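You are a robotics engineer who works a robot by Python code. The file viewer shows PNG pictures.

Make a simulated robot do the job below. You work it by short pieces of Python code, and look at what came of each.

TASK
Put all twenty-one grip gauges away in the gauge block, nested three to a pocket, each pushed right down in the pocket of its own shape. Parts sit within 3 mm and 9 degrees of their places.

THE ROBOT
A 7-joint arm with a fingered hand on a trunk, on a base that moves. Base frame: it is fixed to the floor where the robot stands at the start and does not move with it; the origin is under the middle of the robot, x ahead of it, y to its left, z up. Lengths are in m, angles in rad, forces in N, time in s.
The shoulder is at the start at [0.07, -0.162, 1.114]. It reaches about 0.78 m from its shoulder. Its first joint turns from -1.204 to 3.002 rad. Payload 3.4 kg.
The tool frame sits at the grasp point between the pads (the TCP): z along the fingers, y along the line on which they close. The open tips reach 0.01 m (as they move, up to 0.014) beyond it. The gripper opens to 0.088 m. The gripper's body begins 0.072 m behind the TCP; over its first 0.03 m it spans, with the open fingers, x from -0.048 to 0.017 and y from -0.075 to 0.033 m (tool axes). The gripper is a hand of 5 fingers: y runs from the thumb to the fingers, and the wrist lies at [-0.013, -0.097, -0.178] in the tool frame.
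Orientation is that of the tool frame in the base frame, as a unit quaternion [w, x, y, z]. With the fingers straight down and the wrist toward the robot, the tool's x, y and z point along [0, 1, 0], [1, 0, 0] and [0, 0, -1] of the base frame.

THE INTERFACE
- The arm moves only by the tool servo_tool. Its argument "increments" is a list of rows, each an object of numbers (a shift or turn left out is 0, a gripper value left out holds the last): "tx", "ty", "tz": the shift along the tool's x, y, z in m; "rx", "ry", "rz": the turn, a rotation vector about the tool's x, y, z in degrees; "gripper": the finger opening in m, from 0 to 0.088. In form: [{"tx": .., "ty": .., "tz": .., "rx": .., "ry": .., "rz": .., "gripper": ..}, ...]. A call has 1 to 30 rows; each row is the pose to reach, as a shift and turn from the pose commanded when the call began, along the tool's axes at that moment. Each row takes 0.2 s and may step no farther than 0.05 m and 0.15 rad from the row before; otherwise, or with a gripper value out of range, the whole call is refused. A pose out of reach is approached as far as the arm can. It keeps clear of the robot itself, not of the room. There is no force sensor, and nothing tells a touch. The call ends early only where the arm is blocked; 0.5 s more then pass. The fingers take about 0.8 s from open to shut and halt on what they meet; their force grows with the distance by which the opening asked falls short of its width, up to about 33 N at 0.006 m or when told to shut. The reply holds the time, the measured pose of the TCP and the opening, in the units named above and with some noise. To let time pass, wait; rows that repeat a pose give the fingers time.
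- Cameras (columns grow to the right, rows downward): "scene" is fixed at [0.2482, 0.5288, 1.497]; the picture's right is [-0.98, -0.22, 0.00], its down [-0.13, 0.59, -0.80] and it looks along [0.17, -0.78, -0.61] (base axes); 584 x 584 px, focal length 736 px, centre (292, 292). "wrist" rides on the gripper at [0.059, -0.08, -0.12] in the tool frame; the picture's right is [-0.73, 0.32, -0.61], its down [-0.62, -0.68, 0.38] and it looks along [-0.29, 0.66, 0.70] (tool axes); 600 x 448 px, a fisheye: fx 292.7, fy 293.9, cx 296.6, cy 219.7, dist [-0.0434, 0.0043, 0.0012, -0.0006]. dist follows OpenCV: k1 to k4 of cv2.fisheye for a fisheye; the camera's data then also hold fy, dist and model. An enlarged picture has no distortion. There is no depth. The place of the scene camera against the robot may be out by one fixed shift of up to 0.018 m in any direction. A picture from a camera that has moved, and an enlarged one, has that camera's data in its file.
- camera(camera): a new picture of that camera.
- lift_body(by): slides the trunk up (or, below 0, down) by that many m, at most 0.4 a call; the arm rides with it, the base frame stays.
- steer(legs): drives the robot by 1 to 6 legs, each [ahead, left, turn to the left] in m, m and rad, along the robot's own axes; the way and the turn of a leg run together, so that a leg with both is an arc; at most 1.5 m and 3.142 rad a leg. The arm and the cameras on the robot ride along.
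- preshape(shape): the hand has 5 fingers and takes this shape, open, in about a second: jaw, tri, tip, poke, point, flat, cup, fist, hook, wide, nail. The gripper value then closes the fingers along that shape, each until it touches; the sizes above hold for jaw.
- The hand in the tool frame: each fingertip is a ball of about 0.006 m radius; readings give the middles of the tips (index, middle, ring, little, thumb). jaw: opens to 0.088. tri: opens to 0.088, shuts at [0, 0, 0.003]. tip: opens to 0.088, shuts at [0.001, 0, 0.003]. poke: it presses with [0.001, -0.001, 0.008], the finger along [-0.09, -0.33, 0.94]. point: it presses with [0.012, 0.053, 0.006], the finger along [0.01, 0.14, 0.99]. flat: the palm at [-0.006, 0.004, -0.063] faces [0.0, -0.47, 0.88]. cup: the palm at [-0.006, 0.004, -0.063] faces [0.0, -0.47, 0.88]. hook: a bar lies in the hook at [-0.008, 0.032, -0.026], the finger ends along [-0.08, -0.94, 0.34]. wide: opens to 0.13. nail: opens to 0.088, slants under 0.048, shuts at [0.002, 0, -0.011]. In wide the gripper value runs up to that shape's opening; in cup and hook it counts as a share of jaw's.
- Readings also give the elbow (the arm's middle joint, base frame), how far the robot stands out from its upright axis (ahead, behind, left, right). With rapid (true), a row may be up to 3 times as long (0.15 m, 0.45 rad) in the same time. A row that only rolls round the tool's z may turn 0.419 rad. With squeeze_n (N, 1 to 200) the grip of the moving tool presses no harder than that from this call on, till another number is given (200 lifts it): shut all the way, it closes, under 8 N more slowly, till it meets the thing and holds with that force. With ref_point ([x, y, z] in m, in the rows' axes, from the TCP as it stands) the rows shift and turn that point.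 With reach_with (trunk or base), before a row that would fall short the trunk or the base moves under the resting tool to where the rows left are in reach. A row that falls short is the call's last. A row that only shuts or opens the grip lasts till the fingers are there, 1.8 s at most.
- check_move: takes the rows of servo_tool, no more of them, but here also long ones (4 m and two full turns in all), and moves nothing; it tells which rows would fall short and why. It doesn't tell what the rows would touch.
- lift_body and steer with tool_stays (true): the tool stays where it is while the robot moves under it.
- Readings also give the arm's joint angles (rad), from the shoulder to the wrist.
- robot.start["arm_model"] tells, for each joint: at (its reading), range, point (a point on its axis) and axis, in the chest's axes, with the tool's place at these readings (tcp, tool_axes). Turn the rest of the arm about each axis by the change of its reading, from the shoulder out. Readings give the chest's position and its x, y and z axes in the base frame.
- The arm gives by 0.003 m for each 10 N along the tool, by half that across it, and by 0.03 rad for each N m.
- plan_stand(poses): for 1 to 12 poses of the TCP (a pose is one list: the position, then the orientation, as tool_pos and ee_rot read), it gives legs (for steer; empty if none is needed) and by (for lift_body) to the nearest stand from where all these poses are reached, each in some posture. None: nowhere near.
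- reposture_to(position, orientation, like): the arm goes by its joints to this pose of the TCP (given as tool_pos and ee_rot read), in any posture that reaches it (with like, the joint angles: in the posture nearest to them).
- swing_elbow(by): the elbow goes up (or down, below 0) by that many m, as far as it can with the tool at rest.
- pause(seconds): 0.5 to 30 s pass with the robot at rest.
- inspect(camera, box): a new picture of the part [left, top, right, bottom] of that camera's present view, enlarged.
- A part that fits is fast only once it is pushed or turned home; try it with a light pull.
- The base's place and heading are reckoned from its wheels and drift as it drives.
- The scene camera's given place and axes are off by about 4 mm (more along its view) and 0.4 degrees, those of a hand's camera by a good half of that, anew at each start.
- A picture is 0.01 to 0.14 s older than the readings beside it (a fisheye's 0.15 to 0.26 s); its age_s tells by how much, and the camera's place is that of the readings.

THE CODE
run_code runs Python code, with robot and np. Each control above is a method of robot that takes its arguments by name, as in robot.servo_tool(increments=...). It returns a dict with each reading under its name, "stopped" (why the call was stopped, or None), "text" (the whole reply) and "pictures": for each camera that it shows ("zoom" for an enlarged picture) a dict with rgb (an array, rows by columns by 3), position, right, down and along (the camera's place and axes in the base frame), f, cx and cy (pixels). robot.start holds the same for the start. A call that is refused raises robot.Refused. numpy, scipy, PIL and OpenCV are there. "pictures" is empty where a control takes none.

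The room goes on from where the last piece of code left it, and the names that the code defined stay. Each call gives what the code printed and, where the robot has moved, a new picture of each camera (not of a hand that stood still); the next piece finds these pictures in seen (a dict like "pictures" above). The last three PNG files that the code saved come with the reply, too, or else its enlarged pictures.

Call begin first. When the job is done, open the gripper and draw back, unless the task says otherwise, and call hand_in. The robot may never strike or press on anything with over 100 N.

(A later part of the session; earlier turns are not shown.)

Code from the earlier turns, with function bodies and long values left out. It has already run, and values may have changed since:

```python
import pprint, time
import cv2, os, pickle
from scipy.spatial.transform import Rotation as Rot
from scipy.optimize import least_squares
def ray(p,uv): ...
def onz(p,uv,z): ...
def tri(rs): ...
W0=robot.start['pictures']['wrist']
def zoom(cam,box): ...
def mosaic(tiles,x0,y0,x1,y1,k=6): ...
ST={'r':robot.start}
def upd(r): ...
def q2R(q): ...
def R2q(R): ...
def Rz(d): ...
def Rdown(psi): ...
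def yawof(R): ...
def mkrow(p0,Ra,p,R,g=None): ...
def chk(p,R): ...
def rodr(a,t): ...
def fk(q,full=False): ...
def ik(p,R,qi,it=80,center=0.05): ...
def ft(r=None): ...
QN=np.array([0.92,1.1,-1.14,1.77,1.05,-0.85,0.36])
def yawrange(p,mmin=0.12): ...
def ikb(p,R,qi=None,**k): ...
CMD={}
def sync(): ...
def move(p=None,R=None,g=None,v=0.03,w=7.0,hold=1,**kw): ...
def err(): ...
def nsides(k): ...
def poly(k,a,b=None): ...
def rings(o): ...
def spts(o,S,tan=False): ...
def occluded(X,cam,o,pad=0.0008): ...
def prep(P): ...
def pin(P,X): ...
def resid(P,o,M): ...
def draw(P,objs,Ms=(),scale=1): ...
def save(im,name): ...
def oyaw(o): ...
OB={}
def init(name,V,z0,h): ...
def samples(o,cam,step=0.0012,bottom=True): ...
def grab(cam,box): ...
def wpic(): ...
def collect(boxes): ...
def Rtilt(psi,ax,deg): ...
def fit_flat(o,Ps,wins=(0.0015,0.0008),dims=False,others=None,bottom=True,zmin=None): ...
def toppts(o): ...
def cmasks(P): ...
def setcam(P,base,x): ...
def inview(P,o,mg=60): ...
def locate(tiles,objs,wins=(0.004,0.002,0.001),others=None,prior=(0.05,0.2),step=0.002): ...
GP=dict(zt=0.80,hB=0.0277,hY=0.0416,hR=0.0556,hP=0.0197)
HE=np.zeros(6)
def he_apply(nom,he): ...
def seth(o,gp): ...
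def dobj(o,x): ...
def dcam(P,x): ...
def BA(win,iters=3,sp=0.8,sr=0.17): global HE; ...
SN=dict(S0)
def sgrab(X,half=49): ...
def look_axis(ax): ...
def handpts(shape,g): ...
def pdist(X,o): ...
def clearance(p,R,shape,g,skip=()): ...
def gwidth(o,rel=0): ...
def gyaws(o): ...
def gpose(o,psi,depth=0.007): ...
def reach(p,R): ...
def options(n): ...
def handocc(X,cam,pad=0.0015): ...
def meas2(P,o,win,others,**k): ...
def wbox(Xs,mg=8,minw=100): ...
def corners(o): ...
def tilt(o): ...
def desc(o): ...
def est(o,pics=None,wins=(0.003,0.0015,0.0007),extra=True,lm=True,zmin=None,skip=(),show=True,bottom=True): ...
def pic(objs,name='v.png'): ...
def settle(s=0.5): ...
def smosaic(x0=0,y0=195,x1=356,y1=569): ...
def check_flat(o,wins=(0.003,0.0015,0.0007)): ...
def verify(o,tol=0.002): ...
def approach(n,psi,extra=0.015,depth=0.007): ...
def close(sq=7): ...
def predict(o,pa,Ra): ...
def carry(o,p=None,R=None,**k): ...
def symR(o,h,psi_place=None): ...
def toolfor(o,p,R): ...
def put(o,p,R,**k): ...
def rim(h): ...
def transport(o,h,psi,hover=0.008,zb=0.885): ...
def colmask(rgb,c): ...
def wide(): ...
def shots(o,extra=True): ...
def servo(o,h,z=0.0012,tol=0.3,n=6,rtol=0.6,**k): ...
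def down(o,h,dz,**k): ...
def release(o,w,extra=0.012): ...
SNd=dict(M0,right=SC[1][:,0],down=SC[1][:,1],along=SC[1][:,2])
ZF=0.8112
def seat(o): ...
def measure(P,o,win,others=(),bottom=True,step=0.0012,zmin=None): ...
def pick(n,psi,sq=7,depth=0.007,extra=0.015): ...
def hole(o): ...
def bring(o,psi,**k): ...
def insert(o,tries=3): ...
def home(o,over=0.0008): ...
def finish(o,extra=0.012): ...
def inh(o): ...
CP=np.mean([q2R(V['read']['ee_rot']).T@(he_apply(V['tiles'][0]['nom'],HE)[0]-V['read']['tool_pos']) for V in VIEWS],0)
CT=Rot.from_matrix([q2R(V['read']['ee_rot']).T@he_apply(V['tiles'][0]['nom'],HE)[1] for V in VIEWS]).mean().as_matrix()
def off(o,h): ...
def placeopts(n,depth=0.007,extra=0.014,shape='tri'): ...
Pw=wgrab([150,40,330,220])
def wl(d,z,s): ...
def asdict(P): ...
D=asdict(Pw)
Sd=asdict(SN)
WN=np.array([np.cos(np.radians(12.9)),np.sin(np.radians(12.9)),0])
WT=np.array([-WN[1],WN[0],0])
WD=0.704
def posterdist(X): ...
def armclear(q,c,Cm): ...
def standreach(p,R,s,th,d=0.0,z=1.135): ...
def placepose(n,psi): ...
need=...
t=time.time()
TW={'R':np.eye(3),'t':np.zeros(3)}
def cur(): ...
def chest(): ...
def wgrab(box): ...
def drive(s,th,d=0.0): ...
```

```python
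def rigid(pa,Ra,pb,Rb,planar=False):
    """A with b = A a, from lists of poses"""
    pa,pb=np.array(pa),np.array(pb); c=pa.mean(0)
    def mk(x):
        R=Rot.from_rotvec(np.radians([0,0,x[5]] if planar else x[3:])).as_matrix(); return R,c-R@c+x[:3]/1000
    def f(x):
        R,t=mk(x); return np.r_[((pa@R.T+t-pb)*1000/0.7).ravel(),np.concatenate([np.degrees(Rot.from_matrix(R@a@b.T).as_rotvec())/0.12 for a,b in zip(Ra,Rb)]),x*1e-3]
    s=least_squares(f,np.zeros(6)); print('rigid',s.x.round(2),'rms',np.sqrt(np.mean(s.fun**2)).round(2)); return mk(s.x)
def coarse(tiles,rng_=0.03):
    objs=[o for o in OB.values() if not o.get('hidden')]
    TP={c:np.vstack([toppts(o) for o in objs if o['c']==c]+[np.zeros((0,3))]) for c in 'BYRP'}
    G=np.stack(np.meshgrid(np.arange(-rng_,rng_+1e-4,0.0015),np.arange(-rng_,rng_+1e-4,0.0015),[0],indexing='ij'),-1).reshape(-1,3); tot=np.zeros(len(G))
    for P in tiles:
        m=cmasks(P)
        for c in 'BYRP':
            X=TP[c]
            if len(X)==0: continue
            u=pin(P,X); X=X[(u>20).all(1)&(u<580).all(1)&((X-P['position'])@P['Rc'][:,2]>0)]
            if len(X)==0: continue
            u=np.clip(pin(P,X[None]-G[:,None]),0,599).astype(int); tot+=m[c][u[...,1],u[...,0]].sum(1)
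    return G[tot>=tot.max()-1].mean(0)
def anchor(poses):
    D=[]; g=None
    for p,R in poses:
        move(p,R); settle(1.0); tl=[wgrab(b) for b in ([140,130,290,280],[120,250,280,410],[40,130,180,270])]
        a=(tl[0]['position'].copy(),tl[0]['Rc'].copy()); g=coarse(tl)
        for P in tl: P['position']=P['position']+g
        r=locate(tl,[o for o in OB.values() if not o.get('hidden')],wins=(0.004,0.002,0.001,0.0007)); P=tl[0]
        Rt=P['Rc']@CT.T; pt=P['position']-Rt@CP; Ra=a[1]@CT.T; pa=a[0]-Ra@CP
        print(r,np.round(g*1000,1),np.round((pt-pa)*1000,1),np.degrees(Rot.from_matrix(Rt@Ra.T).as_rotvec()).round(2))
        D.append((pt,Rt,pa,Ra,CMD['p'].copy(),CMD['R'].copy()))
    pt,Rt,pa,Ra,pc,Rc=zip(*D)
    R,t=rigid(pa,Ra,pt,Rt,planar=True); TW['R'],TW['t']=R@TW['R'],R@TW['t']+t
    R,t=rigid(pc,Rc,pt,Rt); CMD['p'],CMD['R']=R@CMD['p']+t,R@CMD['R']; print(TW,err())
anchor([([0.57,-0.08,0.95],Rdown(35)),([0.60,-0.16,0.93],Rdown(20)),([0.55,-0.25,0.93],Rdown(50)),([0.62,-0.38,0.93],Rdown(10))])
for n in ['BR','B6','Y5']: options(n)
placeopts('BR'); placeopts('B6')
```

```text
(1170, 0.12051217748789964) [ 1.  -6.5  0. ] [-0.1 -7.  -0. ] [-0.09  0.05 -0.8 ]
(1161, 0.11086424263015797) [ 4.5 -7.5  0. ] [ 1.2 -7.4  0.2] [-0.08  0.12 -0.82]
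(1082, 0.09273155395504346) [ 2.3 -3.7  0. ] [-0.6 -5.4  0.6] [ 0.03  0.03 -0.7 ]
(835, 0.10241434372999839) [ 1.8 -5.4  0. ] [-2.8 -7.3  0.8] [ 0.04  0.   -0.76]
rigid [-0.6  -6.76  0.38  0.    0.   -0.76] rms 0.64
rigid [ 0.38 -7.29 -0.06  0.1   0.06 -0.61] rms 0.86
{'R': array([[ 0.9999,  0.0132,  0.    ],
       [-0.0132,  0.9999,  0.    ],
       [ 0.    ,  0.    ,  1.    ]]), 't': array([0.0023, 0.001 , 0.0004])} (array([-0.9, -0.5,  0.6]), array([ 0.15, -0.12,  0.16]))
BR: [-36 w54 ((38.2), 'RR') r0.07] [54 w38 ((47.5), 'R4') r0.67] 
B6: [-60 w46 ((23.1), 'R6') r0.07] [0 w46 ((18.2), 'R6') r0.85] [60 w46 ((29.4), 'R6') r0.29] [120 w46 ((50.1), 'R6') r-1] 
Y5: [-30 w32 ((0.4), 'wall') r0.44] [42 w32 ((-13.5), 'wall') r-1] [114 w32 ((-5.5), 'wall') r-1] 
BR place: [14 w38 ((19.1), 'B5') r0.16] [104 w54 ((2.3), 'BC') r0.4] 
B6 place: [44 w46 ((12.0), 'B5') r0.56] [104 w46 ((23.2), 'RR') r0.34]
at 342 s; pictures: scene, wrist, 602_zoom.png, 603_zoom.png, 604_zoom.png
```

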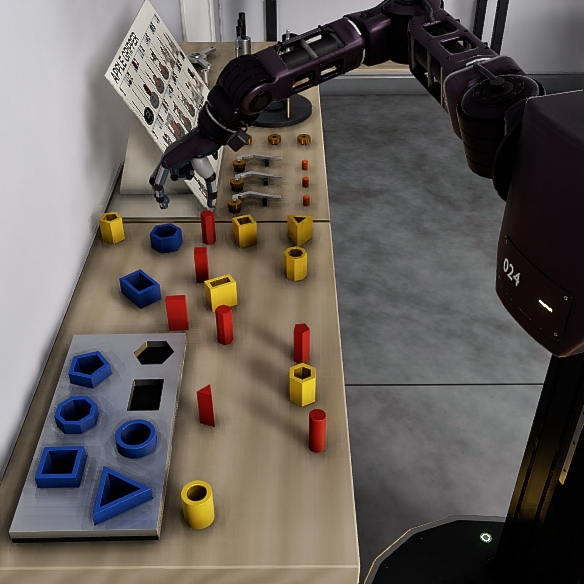

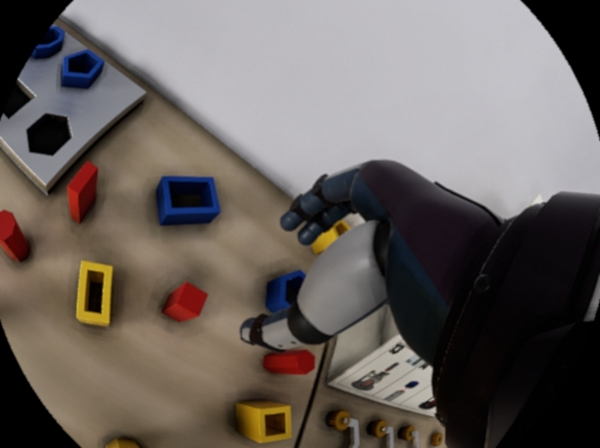

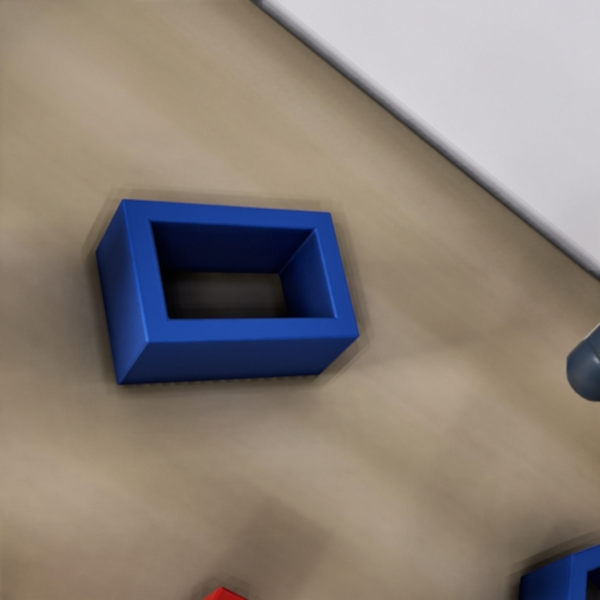

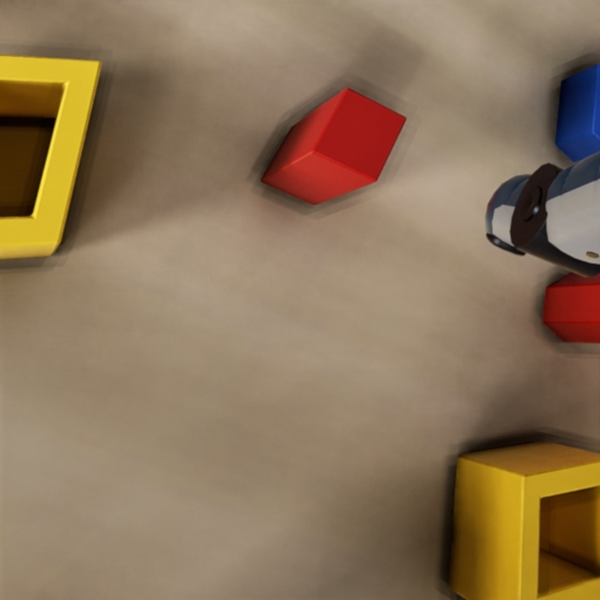

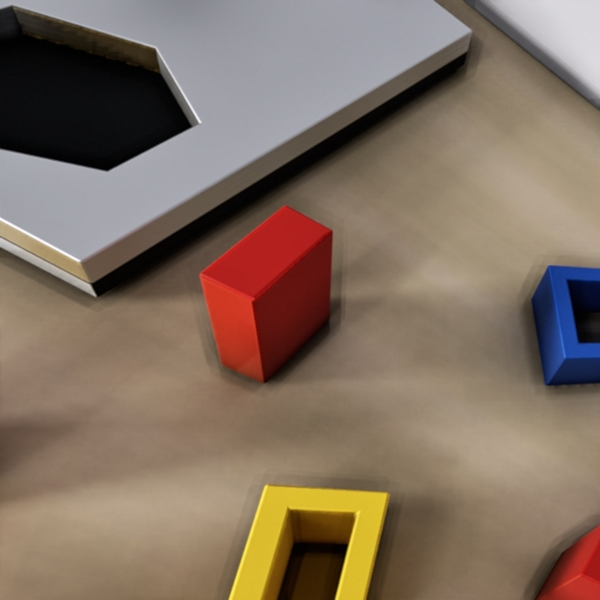

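```python
def canreach(*poses):
    r=robot.check_move(increments=[mkrow(CMD['p'],CMD['R'],p,R) for p,R in poses]); ok='every row is in reach' in r['text']
    if not ok: print(r['text'].split('\n')[0])
    return ok
def transport(o,h,psi,hover=0.008,zb=0.882):
    carry(o,CMD['p']+[0,0,max(0,zb-o['p'][2])],v=0.015)
    Rt=symR(o,h,psi); T=rim(h); p,R=toolfor(o,[T[0],T[1],zb],Rt); print('place yaw',round(yawof(R),1),'reach',reach(p,R))
    if not canreach((p,R),(p-[0,0,zb-ZF],R)): raise RuntimeError('reach')
    carry(o,p,R,v=0.025,w=6); put(o,T+[0,0,hover],Rt,v=0.012); settle()
p,R=placepose('BR',14)
for z in [1.10,1.135,1.18,1.22]: print(z,[standreach(p+[0,0,dz],R,-0.2,32,z=z)[0] for dz in(0,0.07)],standreach(*gpose(OB['Y5'],-30)[:2],-0.2,32,z=z))
print(canreach((p+[0,0,0.075],R),(p,R)))
o=pick('BR',54.3)
```

```text
1.1 [np.float64(0.133817396799204), np.float64(0.1246295797211594)] (np.float64(0.3644718647224052), np.float64(0.028558113426621443))
1.135 [np.float64(0.14247032227186973), np.float64(0.12863726048014978)] (np.float64(0.4360610110707056), np.float64(0.028558113426621554))
1.18 [np.float64(0.1636211220479613), np.float64(0.13584416785875764)] (np.float64(0.3581169533142767), np.float64(0.028558113426621665))
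1.22 [np.float64(0.19817910985175025), np.float64(0.1479497881190439)] (np.float64(0.1744874096100137), np.float64(0.028558113426621776))
True
clear (np.float64(47.1), 'R4') reach 0.67
verify BR 402 467 0.08 [0.1 0. ] 0.1
grip 0.0328 [[7.6, 20.3, 2.7], [-7.2, 21.1, 2.6], [0.2, -24.9, 2.8]]
BR p=[ 677.15 -309.28  814.13] yaw=54.14 tilt=[-0.49  0.73] fit [(346, 0.12), (282, 0.07)] lm 66 0.04 dcam [-0.2  0.3 -0.4] inhand [-0.1 -0.5 22.7]
0.0328 [[7.6, 20.3, 2.7], [-7.2, 21.1, 2.6], [0.2, -24.9, 2.8]]
at 353 s; pictures: scene, wrist, a.png
```

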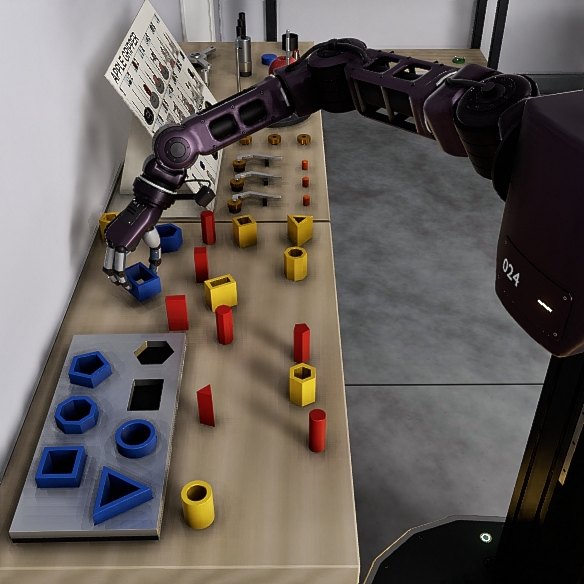

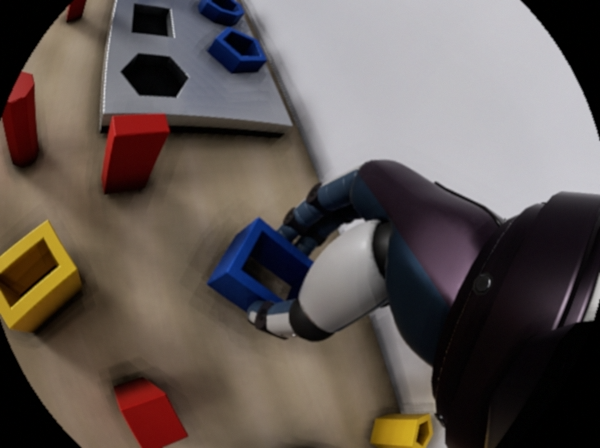

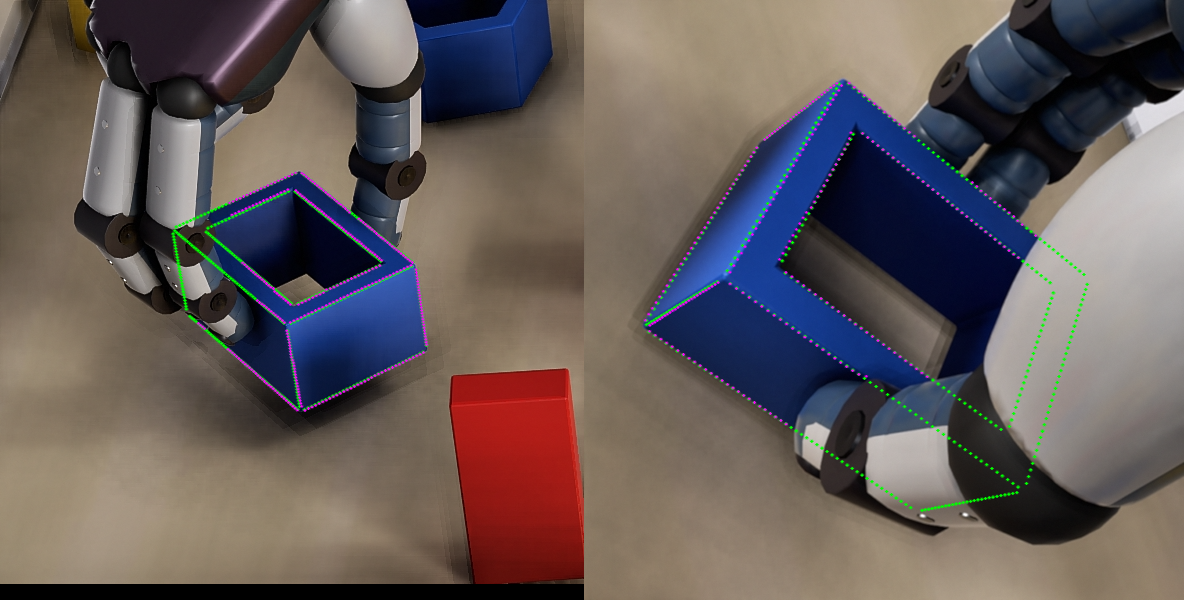

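```python
def servo(o,h,z=0.0017,tol=0.42,n=7,rtol=0.9,**k):
    rad=(o['a']/np.cos(np.pi/nsides(o['k']))*np.sin(np.pi/nsides(o['k'])) if o['k']!='R' else o['b'])*1000
    for i in range(n):
        d,a=off(o,h); ey=abs(np.radians(a[2]))*rad
        if np.hypot(d[0],d[1])<tol and ey<0.3 and np.hypot(a[0],a[1])<1.4 and d[2]<z*1000+1.3: return True
        rv=np.zeros(3)
        if np.hypot(a[0],a[1])>rtol: rv[:2]=-a[:2]*0.8
        if ey>0.15: rv[2]=-a[2]*0.8
        gain=0.6 if np.hypot(d[0],d[1])<1.2 else 0.8
        tp=o['p']+(rim(h)+[0,0,z]-o['p'])*gain
        put(o,tp,Rot.from_rotvec(np.radians(rv)).as_matrix()@o['R'],v=0.004); settle(1.0); est(o,extra=False,show=False,wins=(0.002,0.001,0.0006),**k)
    off(o,h); return False
ok=bring(o,14); print(ok,ST['r']['joint angles'])
if insert(o): home(o); finish(o)
```

```text
place yaw 14.0 reach 0.14
BR p=[580.1  -87.84 829.8 ] yaw=13.14 tilt=[0.55 0.22] fit [(377, 0.11), (280, 0.08)] lm 353 0.16 dcam [0.5 0.4 0.1] inhand [ 1.  -1.9 24.6]
   off [-2.07  1.49  7.16] rot [-0.2  0.6 -0.7] | inhand [ 1.2 -2.   2.8] [ 0.8 -0.7 90.8] | tool [-1.2  0.7 -0.1] [-0.2  0.  -0.1] trunk 1.1316
   off [1.12 0.44 2.07] rot [ 0.   0.1 -0.1] | inhand [ 1.4 -2.3  2.5] [ 0.9 -0.6 90.8] | tool [ 0.3  1.1 -0.9] [-0.3  0.1 -0.1] trunk 1.1316
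   off [ 0.22 -0.89  2.04] rot [-0.   0.1 -0.1] | inhand [ 1.4 -2.2  2.6] [ 0.9 -0.7 90.8] | tool [ 0.2  0.1 -0.6] [-0.2  0.  -0.1] trunk 1.1316
   off [ 0.14 -0.11  0.78] rot [-0.1  0.1 -0.2] | inhand [ 1.4 -2.4  2.4] [ 0.9 -0.7 90.8] | tool [ 0.4  0.3 -1.8] [-0.3  0.1 -0.2] trunk 1.1316
True [1.419, 0.93, -1.765, 1.993, 0.667, -1.26, 1.593]
   off [ 0.4  -0.08 -2.53] rot [ 0.4 -0.6  0.1] | inhand [ 1.  -1.5  3.6] [ 0.2 -0.5 90.6] | tool [-0.6  0.4 -0.3] [-0.2  0.1 -0.1] trunk 1.1316
   lag 0.27 [(300, 0.11), (217, 0.09)]
   off [ 0.39  0.01 -7.99] rot [-0.4 -0.7 -0.2] | inhand [ 1.1 -1.7  3.4] [ 0.2 -1.2 90.9] | tool [-0.4  0.7  0.4] [-0.3  0.1 -0.2] trunk 1.1316
   lag 0.95 [(287, 0.07), (202, 0.09)]
   off [  0.68  -0.14 -11.99] rot [-0.3 -0.2 -0.2] | inhand [ 1.3 -2.2  2.4] [ 0.7 -1.  90.9] | tool [ 0.6  0.5 -0.3] [-0.3  0.  -0.2] trunk 1.1317
   lag 0.25 [(283, 0.07), (201, 0.09)]
   over floor -0.55
open 0.0496 [[6.6, 30.6, 2.7], [-7.0, 30.8, 2.7], [0.1, -32.5, 2.4]]
BR p=[582.5  -88.96 811.27] yaw=13.66 tilt=[-0.22  0.26] fit [(335, 0.06), (267, 0.11)] lm 362 0.23 dcam [-0.6  0.5 -0.4] inhand [ 0.  -0.7 47. ]
SEAT BR dz 0.07
   off [  0.33   0.37 -11.37] rot [-0.3 -0.2 -0.1] | inhand [ 1.  -1.3 26.1] [ 0.7 -1.  90.7] | tool [-0.9  0.6  0. ] [-0.2  0.  -0.2] trunk 1.1341
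   final BR p=[582.46 -88.95 811.2 ] yaw=13.68 tilt=[0. 0.] [0.29 0.39]
at 376 s; pictures: scene, wrist, c.png
```

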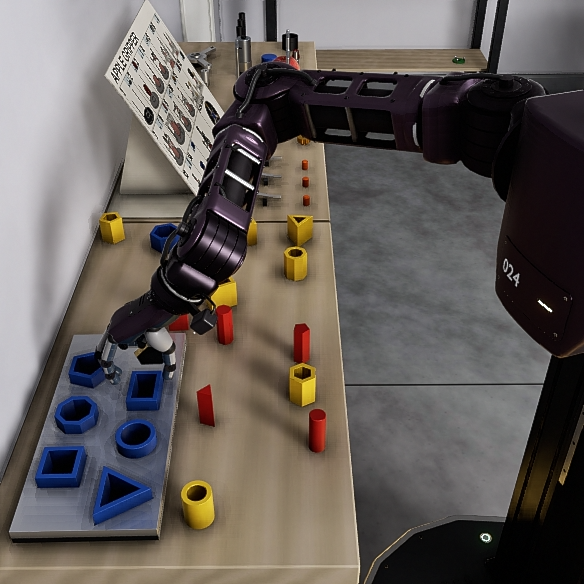

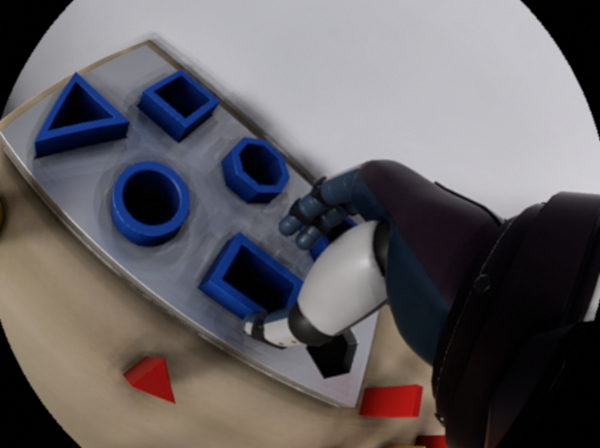

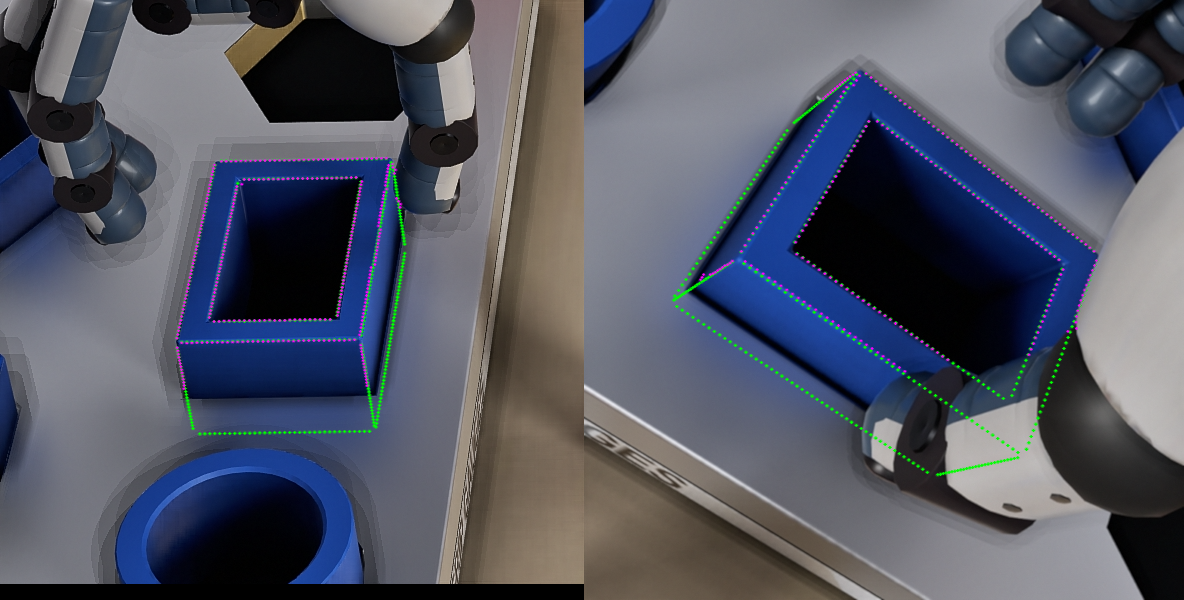

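```python
def approach(n,psi,extra=0.015,depth=0.007,lean=None):
    o=OB[n]; p,R,w=gpose(o,psi,depth)
    if lean is not None:
        c=p-[0,0,0.003]; R=lean@R; p=c-R[:,2]*0.003
    cl=clearance(p,R,ST['r']['shape'],w+extra,[n]); q,e,m=ikb(p,R,center=0.01); ac=armclear(q,*chest()); print('clear',cl,'reach',reach(p,R),'arm',round(ac,3))
    if cl[0]<2.5 or ac<0.012: raise RuntimeError('too tight')
    if CMD['p'][2]<0.905: move([CMD['p'][0],CMD['p'][1],0.91],v=0.02)
    if not canreach(([p[0],p[1],0.91],R),(p,R)): raise RuntimeError('reach')
    move([p[0],p[1],0.91],R,g=w+extra)
    move(p+[0,0,0.022],v=0.015); settle()
    if abs(ST['r']['gripper_width']-w-extra)>0.004: print('opening',ST['r']['gripper_width'],w+extra)
    print('err',err(),'arm',round(armclear(ST['r']['joint angles'],*chest()),3))
    verify(o); return p,R,w
o=pick('B6',0.3)
ok=bring(o,44); print(ok)
if insert(o): home(o); finish(o)
```

```text
clear (np.float64(18.0), 'R6') reach 0.86 arm 0.039
err (array([-1.7, -0.2,  1.6]), array([-0.08, -0.24,  0.16])) arm 0.049
verify B6 424 426 0.05 [0.1 0.1] -0.2
grip 0.0408 [[7.0, 26.0, 3.4], [-6.6, 26.0, 4.1], [-0.4, -28.2, 3.0]]
B6 p=[ 686.91 -449.51  812.88] yaw=0.30 tilt=[-0.68 -1.27] fit [(372, 0.09), (241, 0.07)] lm 29 0.08 dcam [-0.3  0.4 -0.3] inhand [ 2.3 -0.3 25.8]
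0.0408 [[7.0, 26.0, 3.4], [-6.6, 26.0, 4.1], [-0.4, -28.2, 3.0]]
place yaw 43.7 reach 0.4
B6 p=[ 601.71 -165.73  828.98] yaw=43.73 tilt=[0.27 0.28] fit [(355, 0.06), (240, 0.12)] lm 229 0.1 dcam [-0.6  0.3 -0.3] inhand [ 1.9 -0.7 25.2]
   off [0.55 1.3  6.34] rot [-0.3  0.3  0. ] | inhand [ 1.1 -1.3  3.9] [-0.2  1.3 89.9] | tool [ 0.6  0.6 -1.1] [ 0.1 -0.1 -0. ] trunk 1.1318
   off [-0.48  0.9   3.61] rot [-0.2  0.3  0.1] | inhand [ 1.  -1.2  4. ] [-0.2  1.4 89.9] | tool [0.1 1.5 0.1] [-0.2  0.1  0. ] trunk 1.1318
   off [ 0.66 -1.15  1.53] rot [-2.3 -1.7 -1.1] | inhand [ 1.1 -0.6  4.1] [-0.1 -1.5 91.1] | tool [-0.1  0.3 -0.7] [-0.2  0.2  0. ] trunk 1.1318
   off [0.01 0.04 2.99] rot [0.5 0.5 0.9] | inhand [ 0.8 -1.1  3.5] [ 0.1 -0.  89.9] | tool [ 0.1  0.8 -0. ] [-0.2 -0.2  0. ] trunk 1.1318
True
   off [-0.19  0.05 -2.08] rot [0.7 1.4 1.1] | inhand [ 0.6 -1.3  2.9] [ 0.6  0.8 89.7] | tool [0.4 1.  0.1] [-0.1 -0.2 -0. ] trunk 1.1318
   lag 0.72 [(280, 0.08), (196, 0.13)]
   off [ -0.1   -0.31 -10.71] rot [0.3 0.9 0.4] | inhand [ 0.8 -1.   4.1] [ 0.4  0.1 90.3] | tool [ 0.2  0.5 -0.5] [-0.3 -0.2 -0.1] trunk 1.1318
   lag -1.77 [(248, 0.07), (180, 0.12)]
   off [ -0.49   0.11 -10.9 ] rot [-0.1  0.7  0.4] | inhand [ 1.  -1.4  3.5] [ 0.6 -0.4 90.4] | tool [0.1 1.2 0.3] [-0.2 -0.1 -0. ] trunk 1.1318
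   lag 1.35 [(250, 0.09), (184, 0.07)]
   over floor 0.55
open 0.0587 [[7.2, 34.8, 4.1], [-7.0, 35.2, 4.2], [0.3, -35.9, 1.3]]
B6 p=[ 601.23 -167.14  811.17] yaw=44.62 tilt=[-0.41 -0.18] fit [(287, 0.08), (253, 0.08)] lm 251 0.1 dcam [ 0.9  1.3 -0.4] inhand [ 0.8 -0.6 47.7]
SEAT B6 dz -0.03
   off [  0.06  -0.12 -11.47] rot [ 0.2 -0.4  0.9] | inhand [ 0.8 -0.  27.2] [-0.4 -0.9 89.9] | tool [-0.6 -0.2 -0.5] [-0.2 -0.2 -0. ] trunk 1.1318
   final B6 p=[ 601.07 -167.12  811.2 ] yaw=44.66 tilt=[0. 0.] [-0.1 -0.1]
at 413 s; pictures: scene, wrist, a.png, c.png
```

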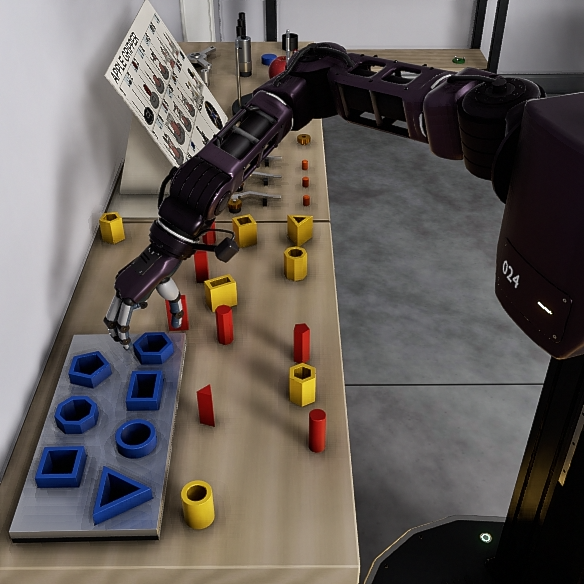

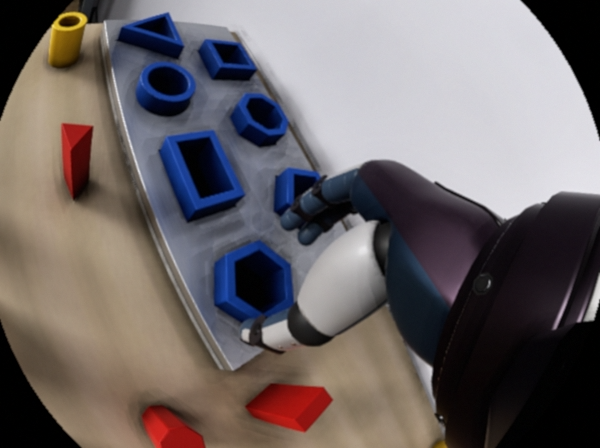

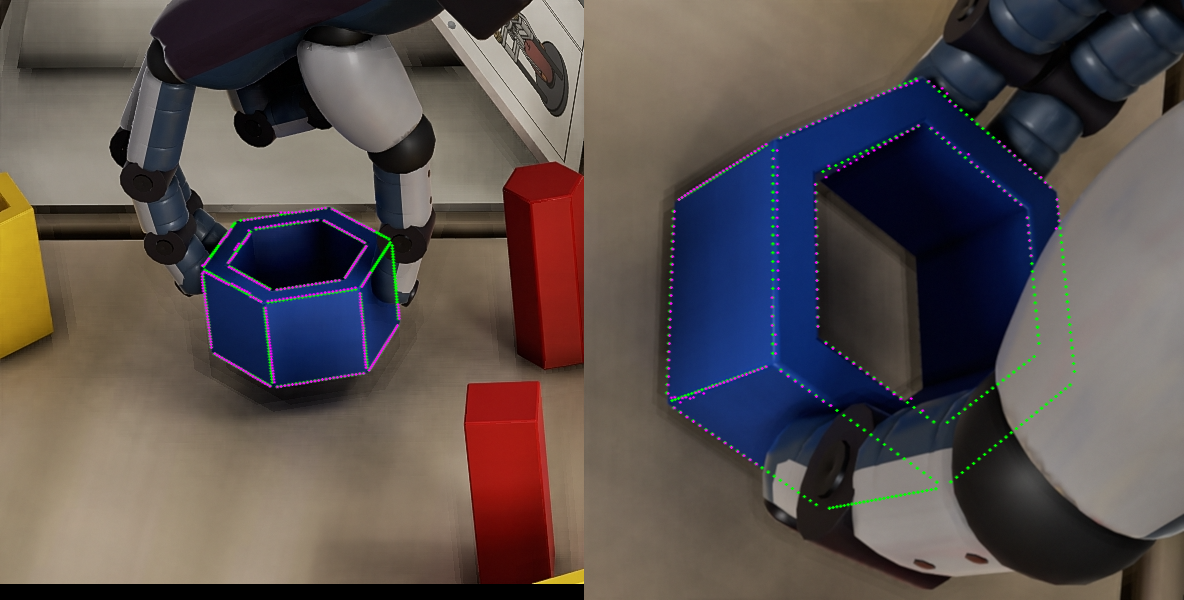

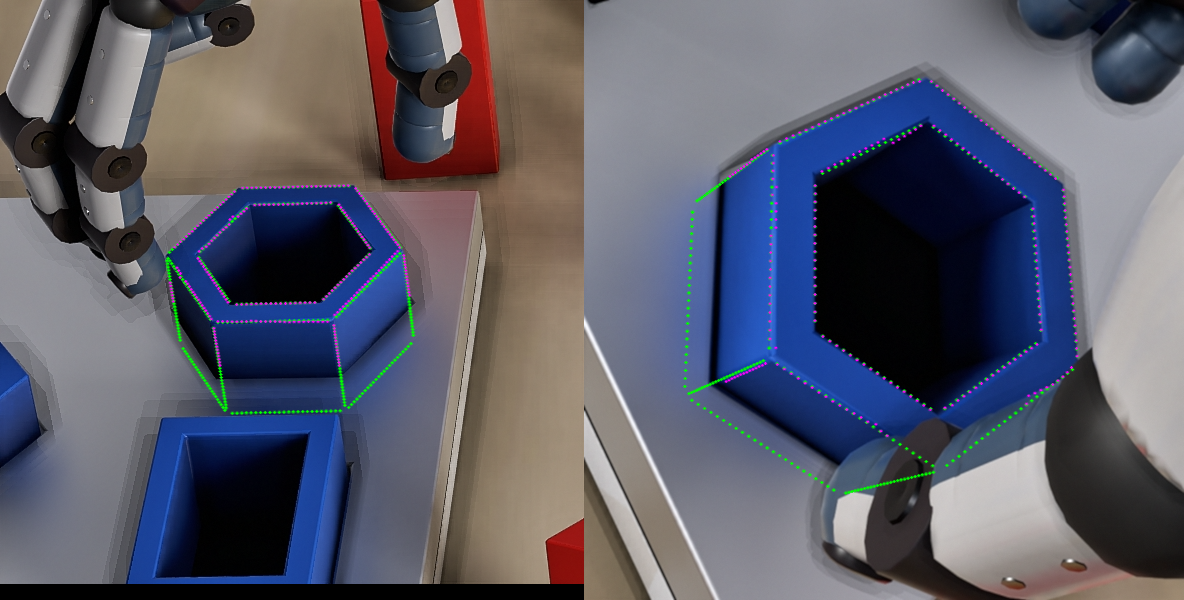

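```python
def survey(save_as='a.png',update=True):
    Mx=smosaic()
    for n,o in OB.items():
        if o.get('hidden'): continue
        oo=dict(o); r=fit_flat(oo,[Mx],wins=(0.002,0.001,0.0007),others=[q for q in OB.values() if q is not o])
        if r is None: print(n,'not seen'); continue
        d=(oo['p']-o['p'])*1000; print(n,r[0],round(r[1],2),np.round(d[:2],1),round(oyaw(oo)-oyaw(o),1),end=' | ')
        if update and o.get('seated') and r[0]>60 and r[1]<0.13: o.update(oo)
    save(cv2.resize(Mx['rgb'],None,fx=0.55,fy=0.55,interpolation=cv2.INTER_AREA),save_as); return Mx
move(CMD['p']+[0,0,0.05],v=0.015); move([0.46,-0.36,1.04],Rdown(35)); settle()
M2=survey(); print()
for n in ['Y3','Y4','Y5','Y6','Y8','YR','YC']: options(n); placeopts(n)
```

```text
Y5 275 0.07 [0.1 0. ] -0.6 | B6 254 0.09 [ 0. -0.] 0.0 | R6 250 0.08 [0.1 0.1] 1.2 | Y4 309 0.07 [ 0.1 -0. ] 0.3 | Y3 315 0.06 [0.2 0.1] -0.7 | R4 154 0.03 [ 0.2 -0.1] -0.7 | B8 254 0.08 [0. 0.] 0.6 | Y8 341 0.06 [-0.   0.1] 1.2 | BR 290 0.08 [ 0. -0.] 0.0 | YR 298 0.05 [ 0.1 -0. ] 0.1 | RR 180 0.04 [ 0.1 -0. ] -1.5 | R8 294 0.1 [0.2 0.1] -0.7 | B3 295 0.03 [0.1 0.1] -0.1 | R5 197 0.05 [0.  0.2] -2.0 | Y6 266 0.06 [0.1 0. ] -0.5 | R3 156 0.04 [0.1 0.1] -0.1 | B4 284 0.06 [0.1 0.1] 0.0 | B5 255 0.08 [0.1 0.1] 0.2 | BC 213 0.07 [0.1 0.1] 0.0 | YC 255 0.05 [0.2 0.1] 0.0 | RC 164 0.13 [0.  0.1] -0.0 | 
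Y3: [-24 w31 ((39.0), 'Y4') r0.26] [96 w31 ((34.3), 'Y8') r0.2] 
Y3 place: [74 w31 ((28.5), 'BC') r0.51] 
Y4: [-55 w32 ((32.5), 'R6') r0.26] [35 w32 ((3.1), 'R6') r0.6] [125 w32 ((25.1), 'R6') r-1] 
Y4 place: [14 w32 ((17.8), 'B3') r0.24] [104 w32 ((22.3), 'B8') r0.27] 
Y5: [-30 w32 ((0.4), 'wall') r0.43] [42 w32 ((-13.5), 'wall') r-1] [114 w32 ((-5.5), 'wall') r-1] 
Y5 place: [50 w32 ((27.0), 'wall') r0.54] 
Y6: [-48 w33 ((16.5), 'R5') r-1] [12 w33 ((26.5), 'R5') r-1] [72 w33 ((27.9), 'R5') r-1] 
Y6 place: [45 w33 ((23.8), 'B5') r0.53] [105 w33 ((15.3), 'BR') r0.31] 
Y8: [-60 w34 ((28.6), 'Y3') r0.0] [-15 w34 ((40.3), 'Y3') r0.0] [30 w34 ((52.1), 'Y3') r0.22] [75 w34 ((40.6), 'Y3') r0.51] [120 w34 ((39.0), 'Y3') r0.29] 
Y8 place: [14 w34 ((25.2), 'wall') r0.26] [59 w34 ((25.5), 'B4') r0.53] [104 w34 ((17.7), 'B4') r0.26] 
YR: [-50 w25 ((13.1), 'R4') r-1] [40 w41 ((21.9), 'RR') r0.4] [130 w25 ((21.3), 'R4') r0.05] 
YR place: [14 w25 ((28.7), 'B5') r0.15] [104 w41 ((16.1), 'BC') r0.38] 
YC: [-60 w32 ((33.1), 'B3') r-1] [-45 w32 ((25.2), 'B3') r0.02] [-30 w32 ((17.7), 'B3') r0.05] [-15 w32 ((12.8), 'B3') r0.07] [0 w32 ((11.3), 'B3') r0.08] [15 w32 ((7.5), 'B3') r0.09] [30 w32 ((12.4), 'B3') r0.14] [45 w32 ((21.1), 'B3') r0.23] [60 w32 ((28.1), 'B3') r0.35] [75 w32 ((31.0), 'B3') r0.45] [90 w32 ((34.9), 'B3') r0.51] [105 w32 ((37.4), 'B3') r0.51] [120 w32 ((39.2), 'B3') r0.43] 
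YC place: [15 w32 ((23.6), 'B4') r0.15] [30 w32 ((21.4), 'B4') r0.25] [45 w32 ((19.7), 'B4') r0.37] [60 w32 ((19.0), 'B3') r0.47] [75 w32 ((17.1), 'B3') r0.53] [90 w32 ((16.0), 'B3') r0.5] [105 w32 ((17.5), 'B3') r0.41] [120 w32 ((20.2), 'BR') r0.28]
at 418 s; pictures: scene, wrist, a.png
```

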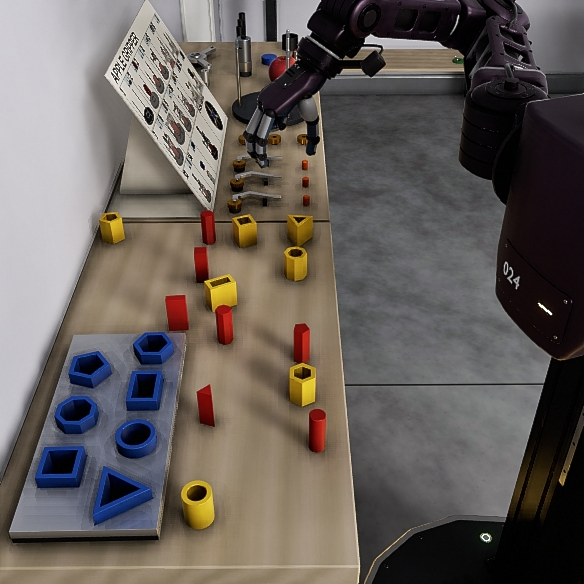

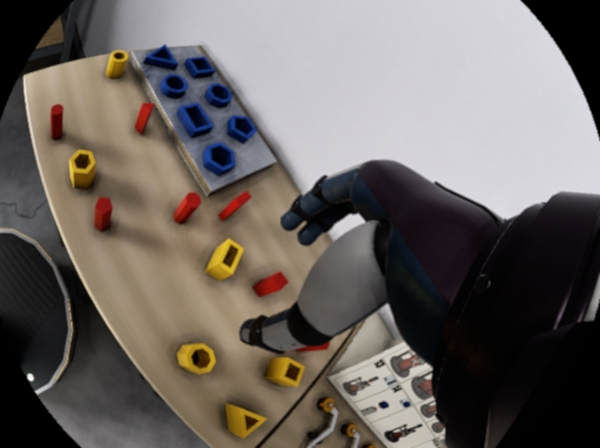

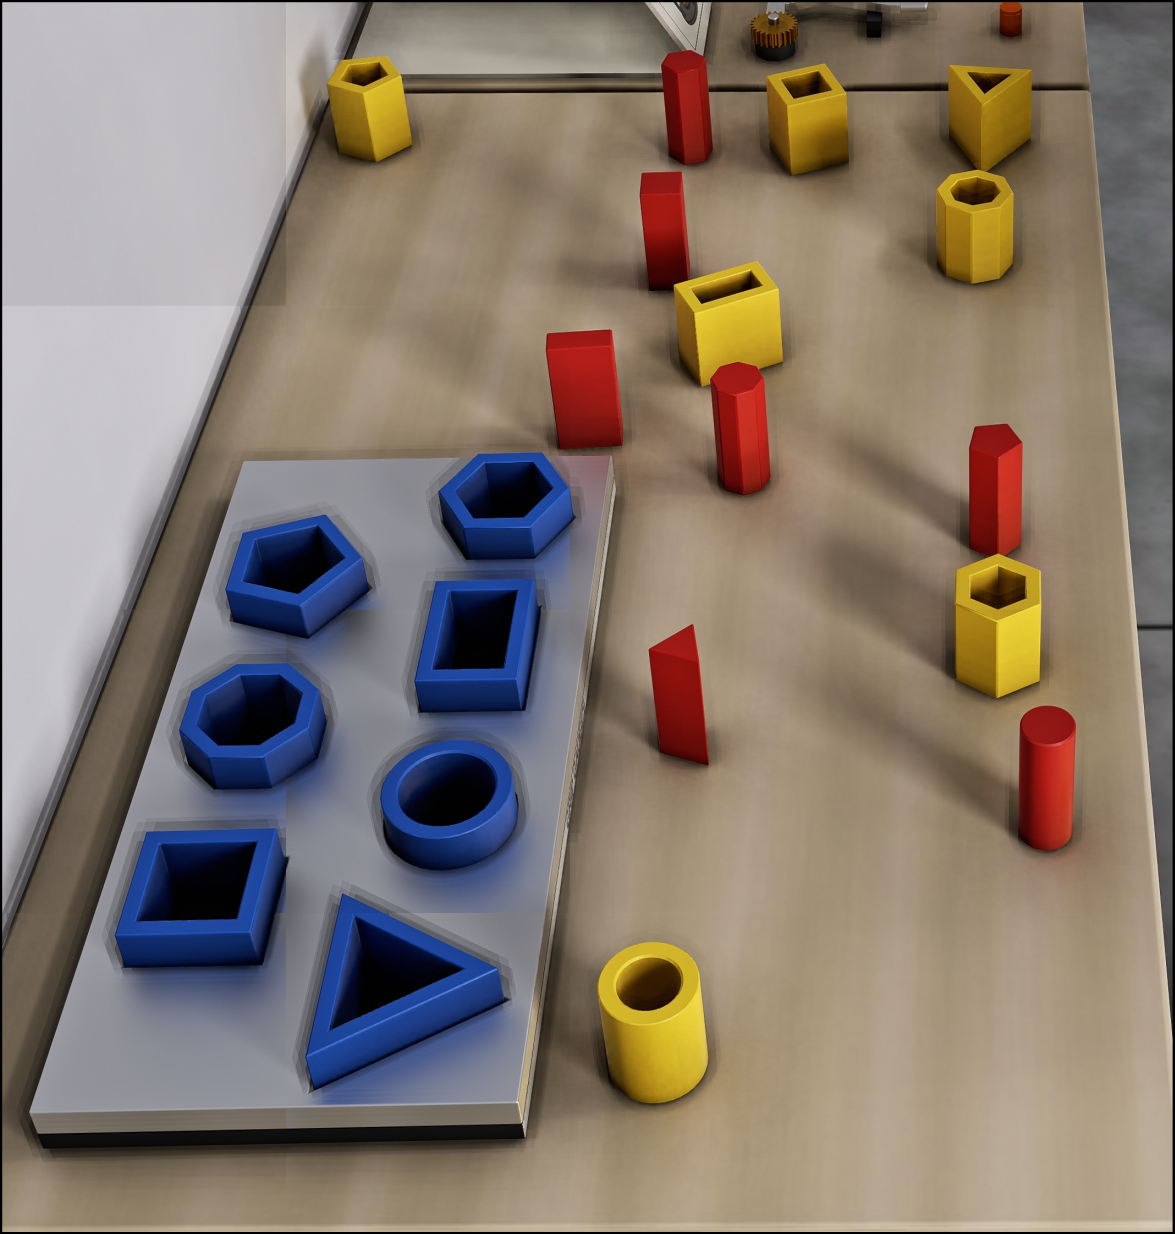

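```python
def pick(n,psi,sq=7,depth=None,extra=0.015,lean=None):
    depth=depth or (0.007 if n[0]=='B' else 0.006)
    o=OB[n]; p,R,w=approach(n,psi,extra,depth,lean); o['gw']=w
    move(p,v=0.008); close(sq)
    carry(o,CMD['p']+[0,0,0.012],v=0.005); settle(); est(o,wins=(0.004,0.002,0.001,0.0006)); pic([o],'a.png'); print(ST['r']['gripper_width'],ft()[[0,1,4]].tolist(),inh(o)[:2])
    if o['p'][2]<GP['zt']+0.008 or np.hypot(*tilt(o))>6: raise RuntimeError('bad grip')
    return o
o=pick('Y8',75.3)
ok=bring(o,14); print(ok); pic([o,hole(o)],'b.png')
```

```text
clear (np.float64(40.3), 'Y3') reach 0.51 arm 0.186
err (array([-0.8, -1.1,  0.1]), array([ 0.07, -0.36, -0.19])) arm 0.198
verify Y8 328 405 0.05 [0.  0.1] 1.4
grip 0.0281 [[7.1, 20.2, 4.0], [-6.9, 19.8, 3.4], [-0.3, -21.7, 3.2]]
Y8 p=[ 460.01 -415.63  812.74] yaw=-17.23 tilt=[-1.25  0.07] fit [(261, 0.06), (249, 0.03)] lm 0 None dcam [-0.6  0.4 -0.8] inhand [-1.7  0.2 38. ]
0.028 [[6.4, 19.0, 3.5], [-6.9, 19.8, 3.4], [-0.5, -23.8, 2.5]] (array([-1.2017, -1.1277,  3.6621]), array([  -0.0488,   -1.043 , -177.5949]))
place yaw 16.4 reach 0.25
Y8 p=[647.35 -31.63 846.11] yaw=-79.30 tilt=[0.2  1.09] fit [(337, 0.05), (249, 0.09)] lm 403 0.16 dcam [-1.9  1.4  0.4] inhand [-2.8  0.2 39.3]
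   off [-0.59  0.13  7.52] rot [-1.1  0.2 -3.2] | inhand [-1.2 -1.1  3.6] [   0.5   -2.1 -174.3] | tool [-0.8  0.6 -1.3] [-0.1 -0.3  0. ] trunk 1.1224
   off [ 0.08 -0.56  2.85] rot [0.8 1.  1.6] | inhand [-1.6 -1.3  3.2] [   1.    -1.  -175.8] | tool [-0.1 -0.  -1.5] [-0.1 -0.1  0. ] trunk 1.1224
   off [-0.4  -0.67  3.25] rot [0.4 0.1 0.5] | inhand [-1.7 -1.1  3.6] [   1.    -1.  -175.9] | tool [-0.8 -0.6  0. ] [ 0.2 -0.2  0.1] trunk 1.1224
   off [-0.24 -0.36  2.18] rot [0.4 0.1 0.2] | inhand [-1.5 -1.3  3.2] [   1.    -1.1 -175.7] | tool [-0.6 -0.8 -0.4] [ 0.2 -0.2  0. ] trunk 1.1224
   off [-0.16  0.02  1.24] rot [0.4 0.2 0.3] | inhand [-1.7 -1.   3.7] [   0.9   -1.  -175.8] | tool [-0.9 -0.6 -0.7] [ 0.1 -0.1  0. ] trunk 1.1224
True
at 446 s; pictures: scene, wrist, a.png, b.png
```

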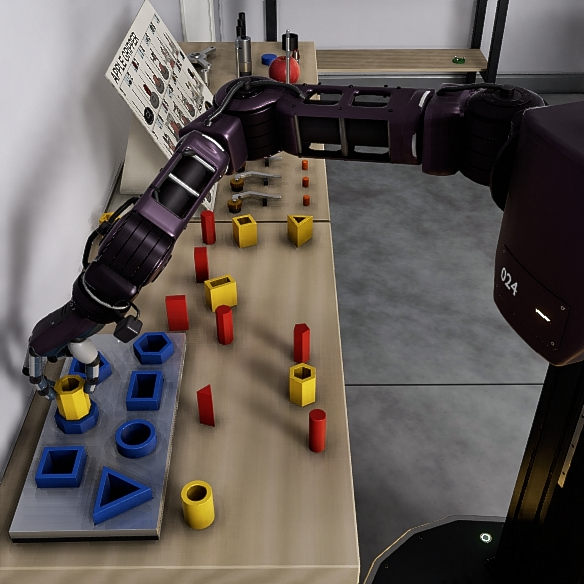

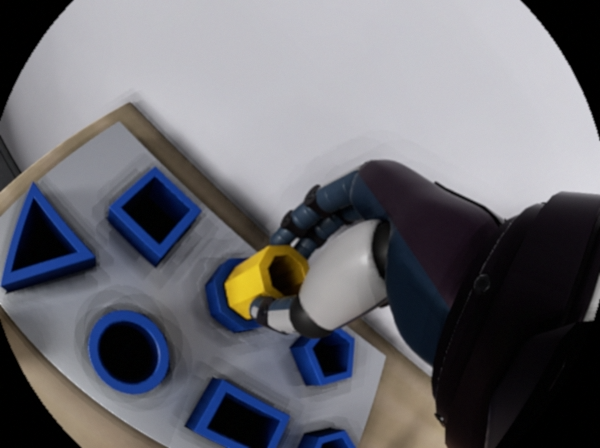

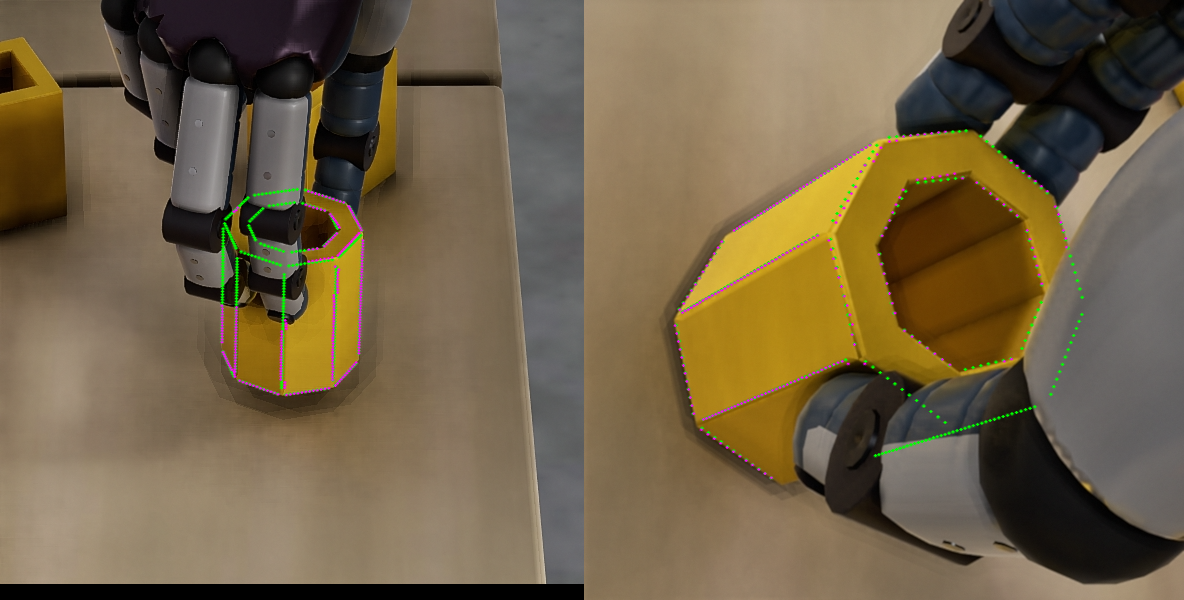

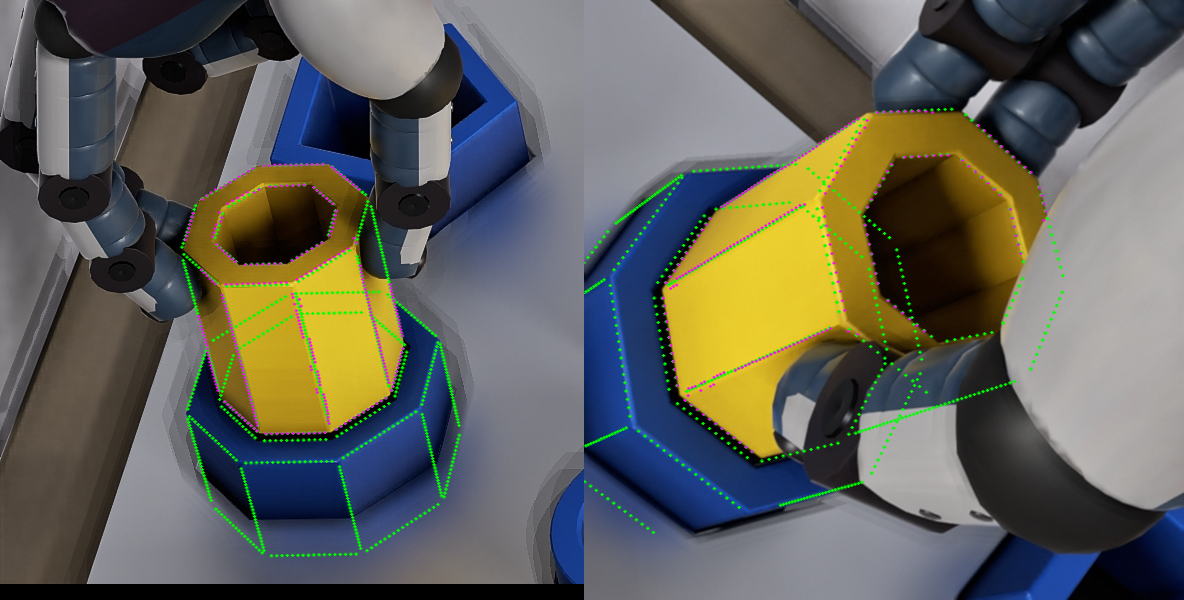

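```python
if insert(o): home(o); finish(o)
```

```text
off [ 0.22 -0.06 -2.8 ] rot [ 0.6 -0.1  1.5] | inhand [-1.9 -1.5  3.2] [   0.7   -0.9 -176.9] | tool [-0.3 -0.4 -1.1] [ 0.1 -0.1  0.1] trunk 1.1224
   lag 0.0 [(282, 0.11), (204, 0.07)]
   off [ -0.63   0.67 -14.55] rot [0.4 0.5 1. ] | inhand [-1.9 -1.   3.6] [   1.3   -0.9 -176.4] | tool [-1.4  0.4 -0.5] [ 0.1 -0.2  0.1] trunk 1.1224
   lag 0.25 [(215, 0.11), (168, 0.07)]
   off [ -0.21   0.85 -24.98] rot [ 1.3  0.1 -0.2] | inhand [-1.6 -1.6  3.2] [   0.7   -0.2 -175.2] | tool [-0.4 -0.1 -1. ] [ 0.2 -0.2  0.1] trunk 1.1224
   lag -0.09 [(171, 0.11), (130, 0.06)]
   off [  0.58  -0.48 -27.67] rot [ 0.7 -0.1  0.1] | inhand [-1.9 -1.1  3.4] [   0.7   -0.8 -175.5] | tool [-0.3 -1.  -0.2] [ 0.2 -0.1  0. ] trunk 1.1224
   lag 0.52 [(161, 0.11), (122, 0.06)]
   over floor -0.28
open 0.0468 [[6.9, 29.6, 4.6], [-7.1, 28.9, 3.4], [-0.3, -29.5, 2.6]]
Y8 p=[647.56 -32.19 811.53] yaw=-76.14 tilt=[ 0.6  -0.45] fit [(212, 0.1), (161, 0.06)] lm 343 0.12 dcam [-0.7  0.1 -0.2] inhand [-3.7 -1.4 61.3]
SEAT Y8 dz 0.33
   off [ -0.38  -0.44 -27.05] rot [ 0.4  0.6 -0. ] | inhand [-3.7 -1.7 26.4] [   1.3   -0.8 -175.5] | tool [-1.   0.5 -0.6] [ 0.1 -0.1 -0. ] trunk 1.1224
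   final Y8 p=[648.12 -32.73 811.2 ] yaw=-75.90 tilt=[0. 0.] [-0.22 -0.8 ]
at 459 s; pictures: scene, wrist, c.png
```

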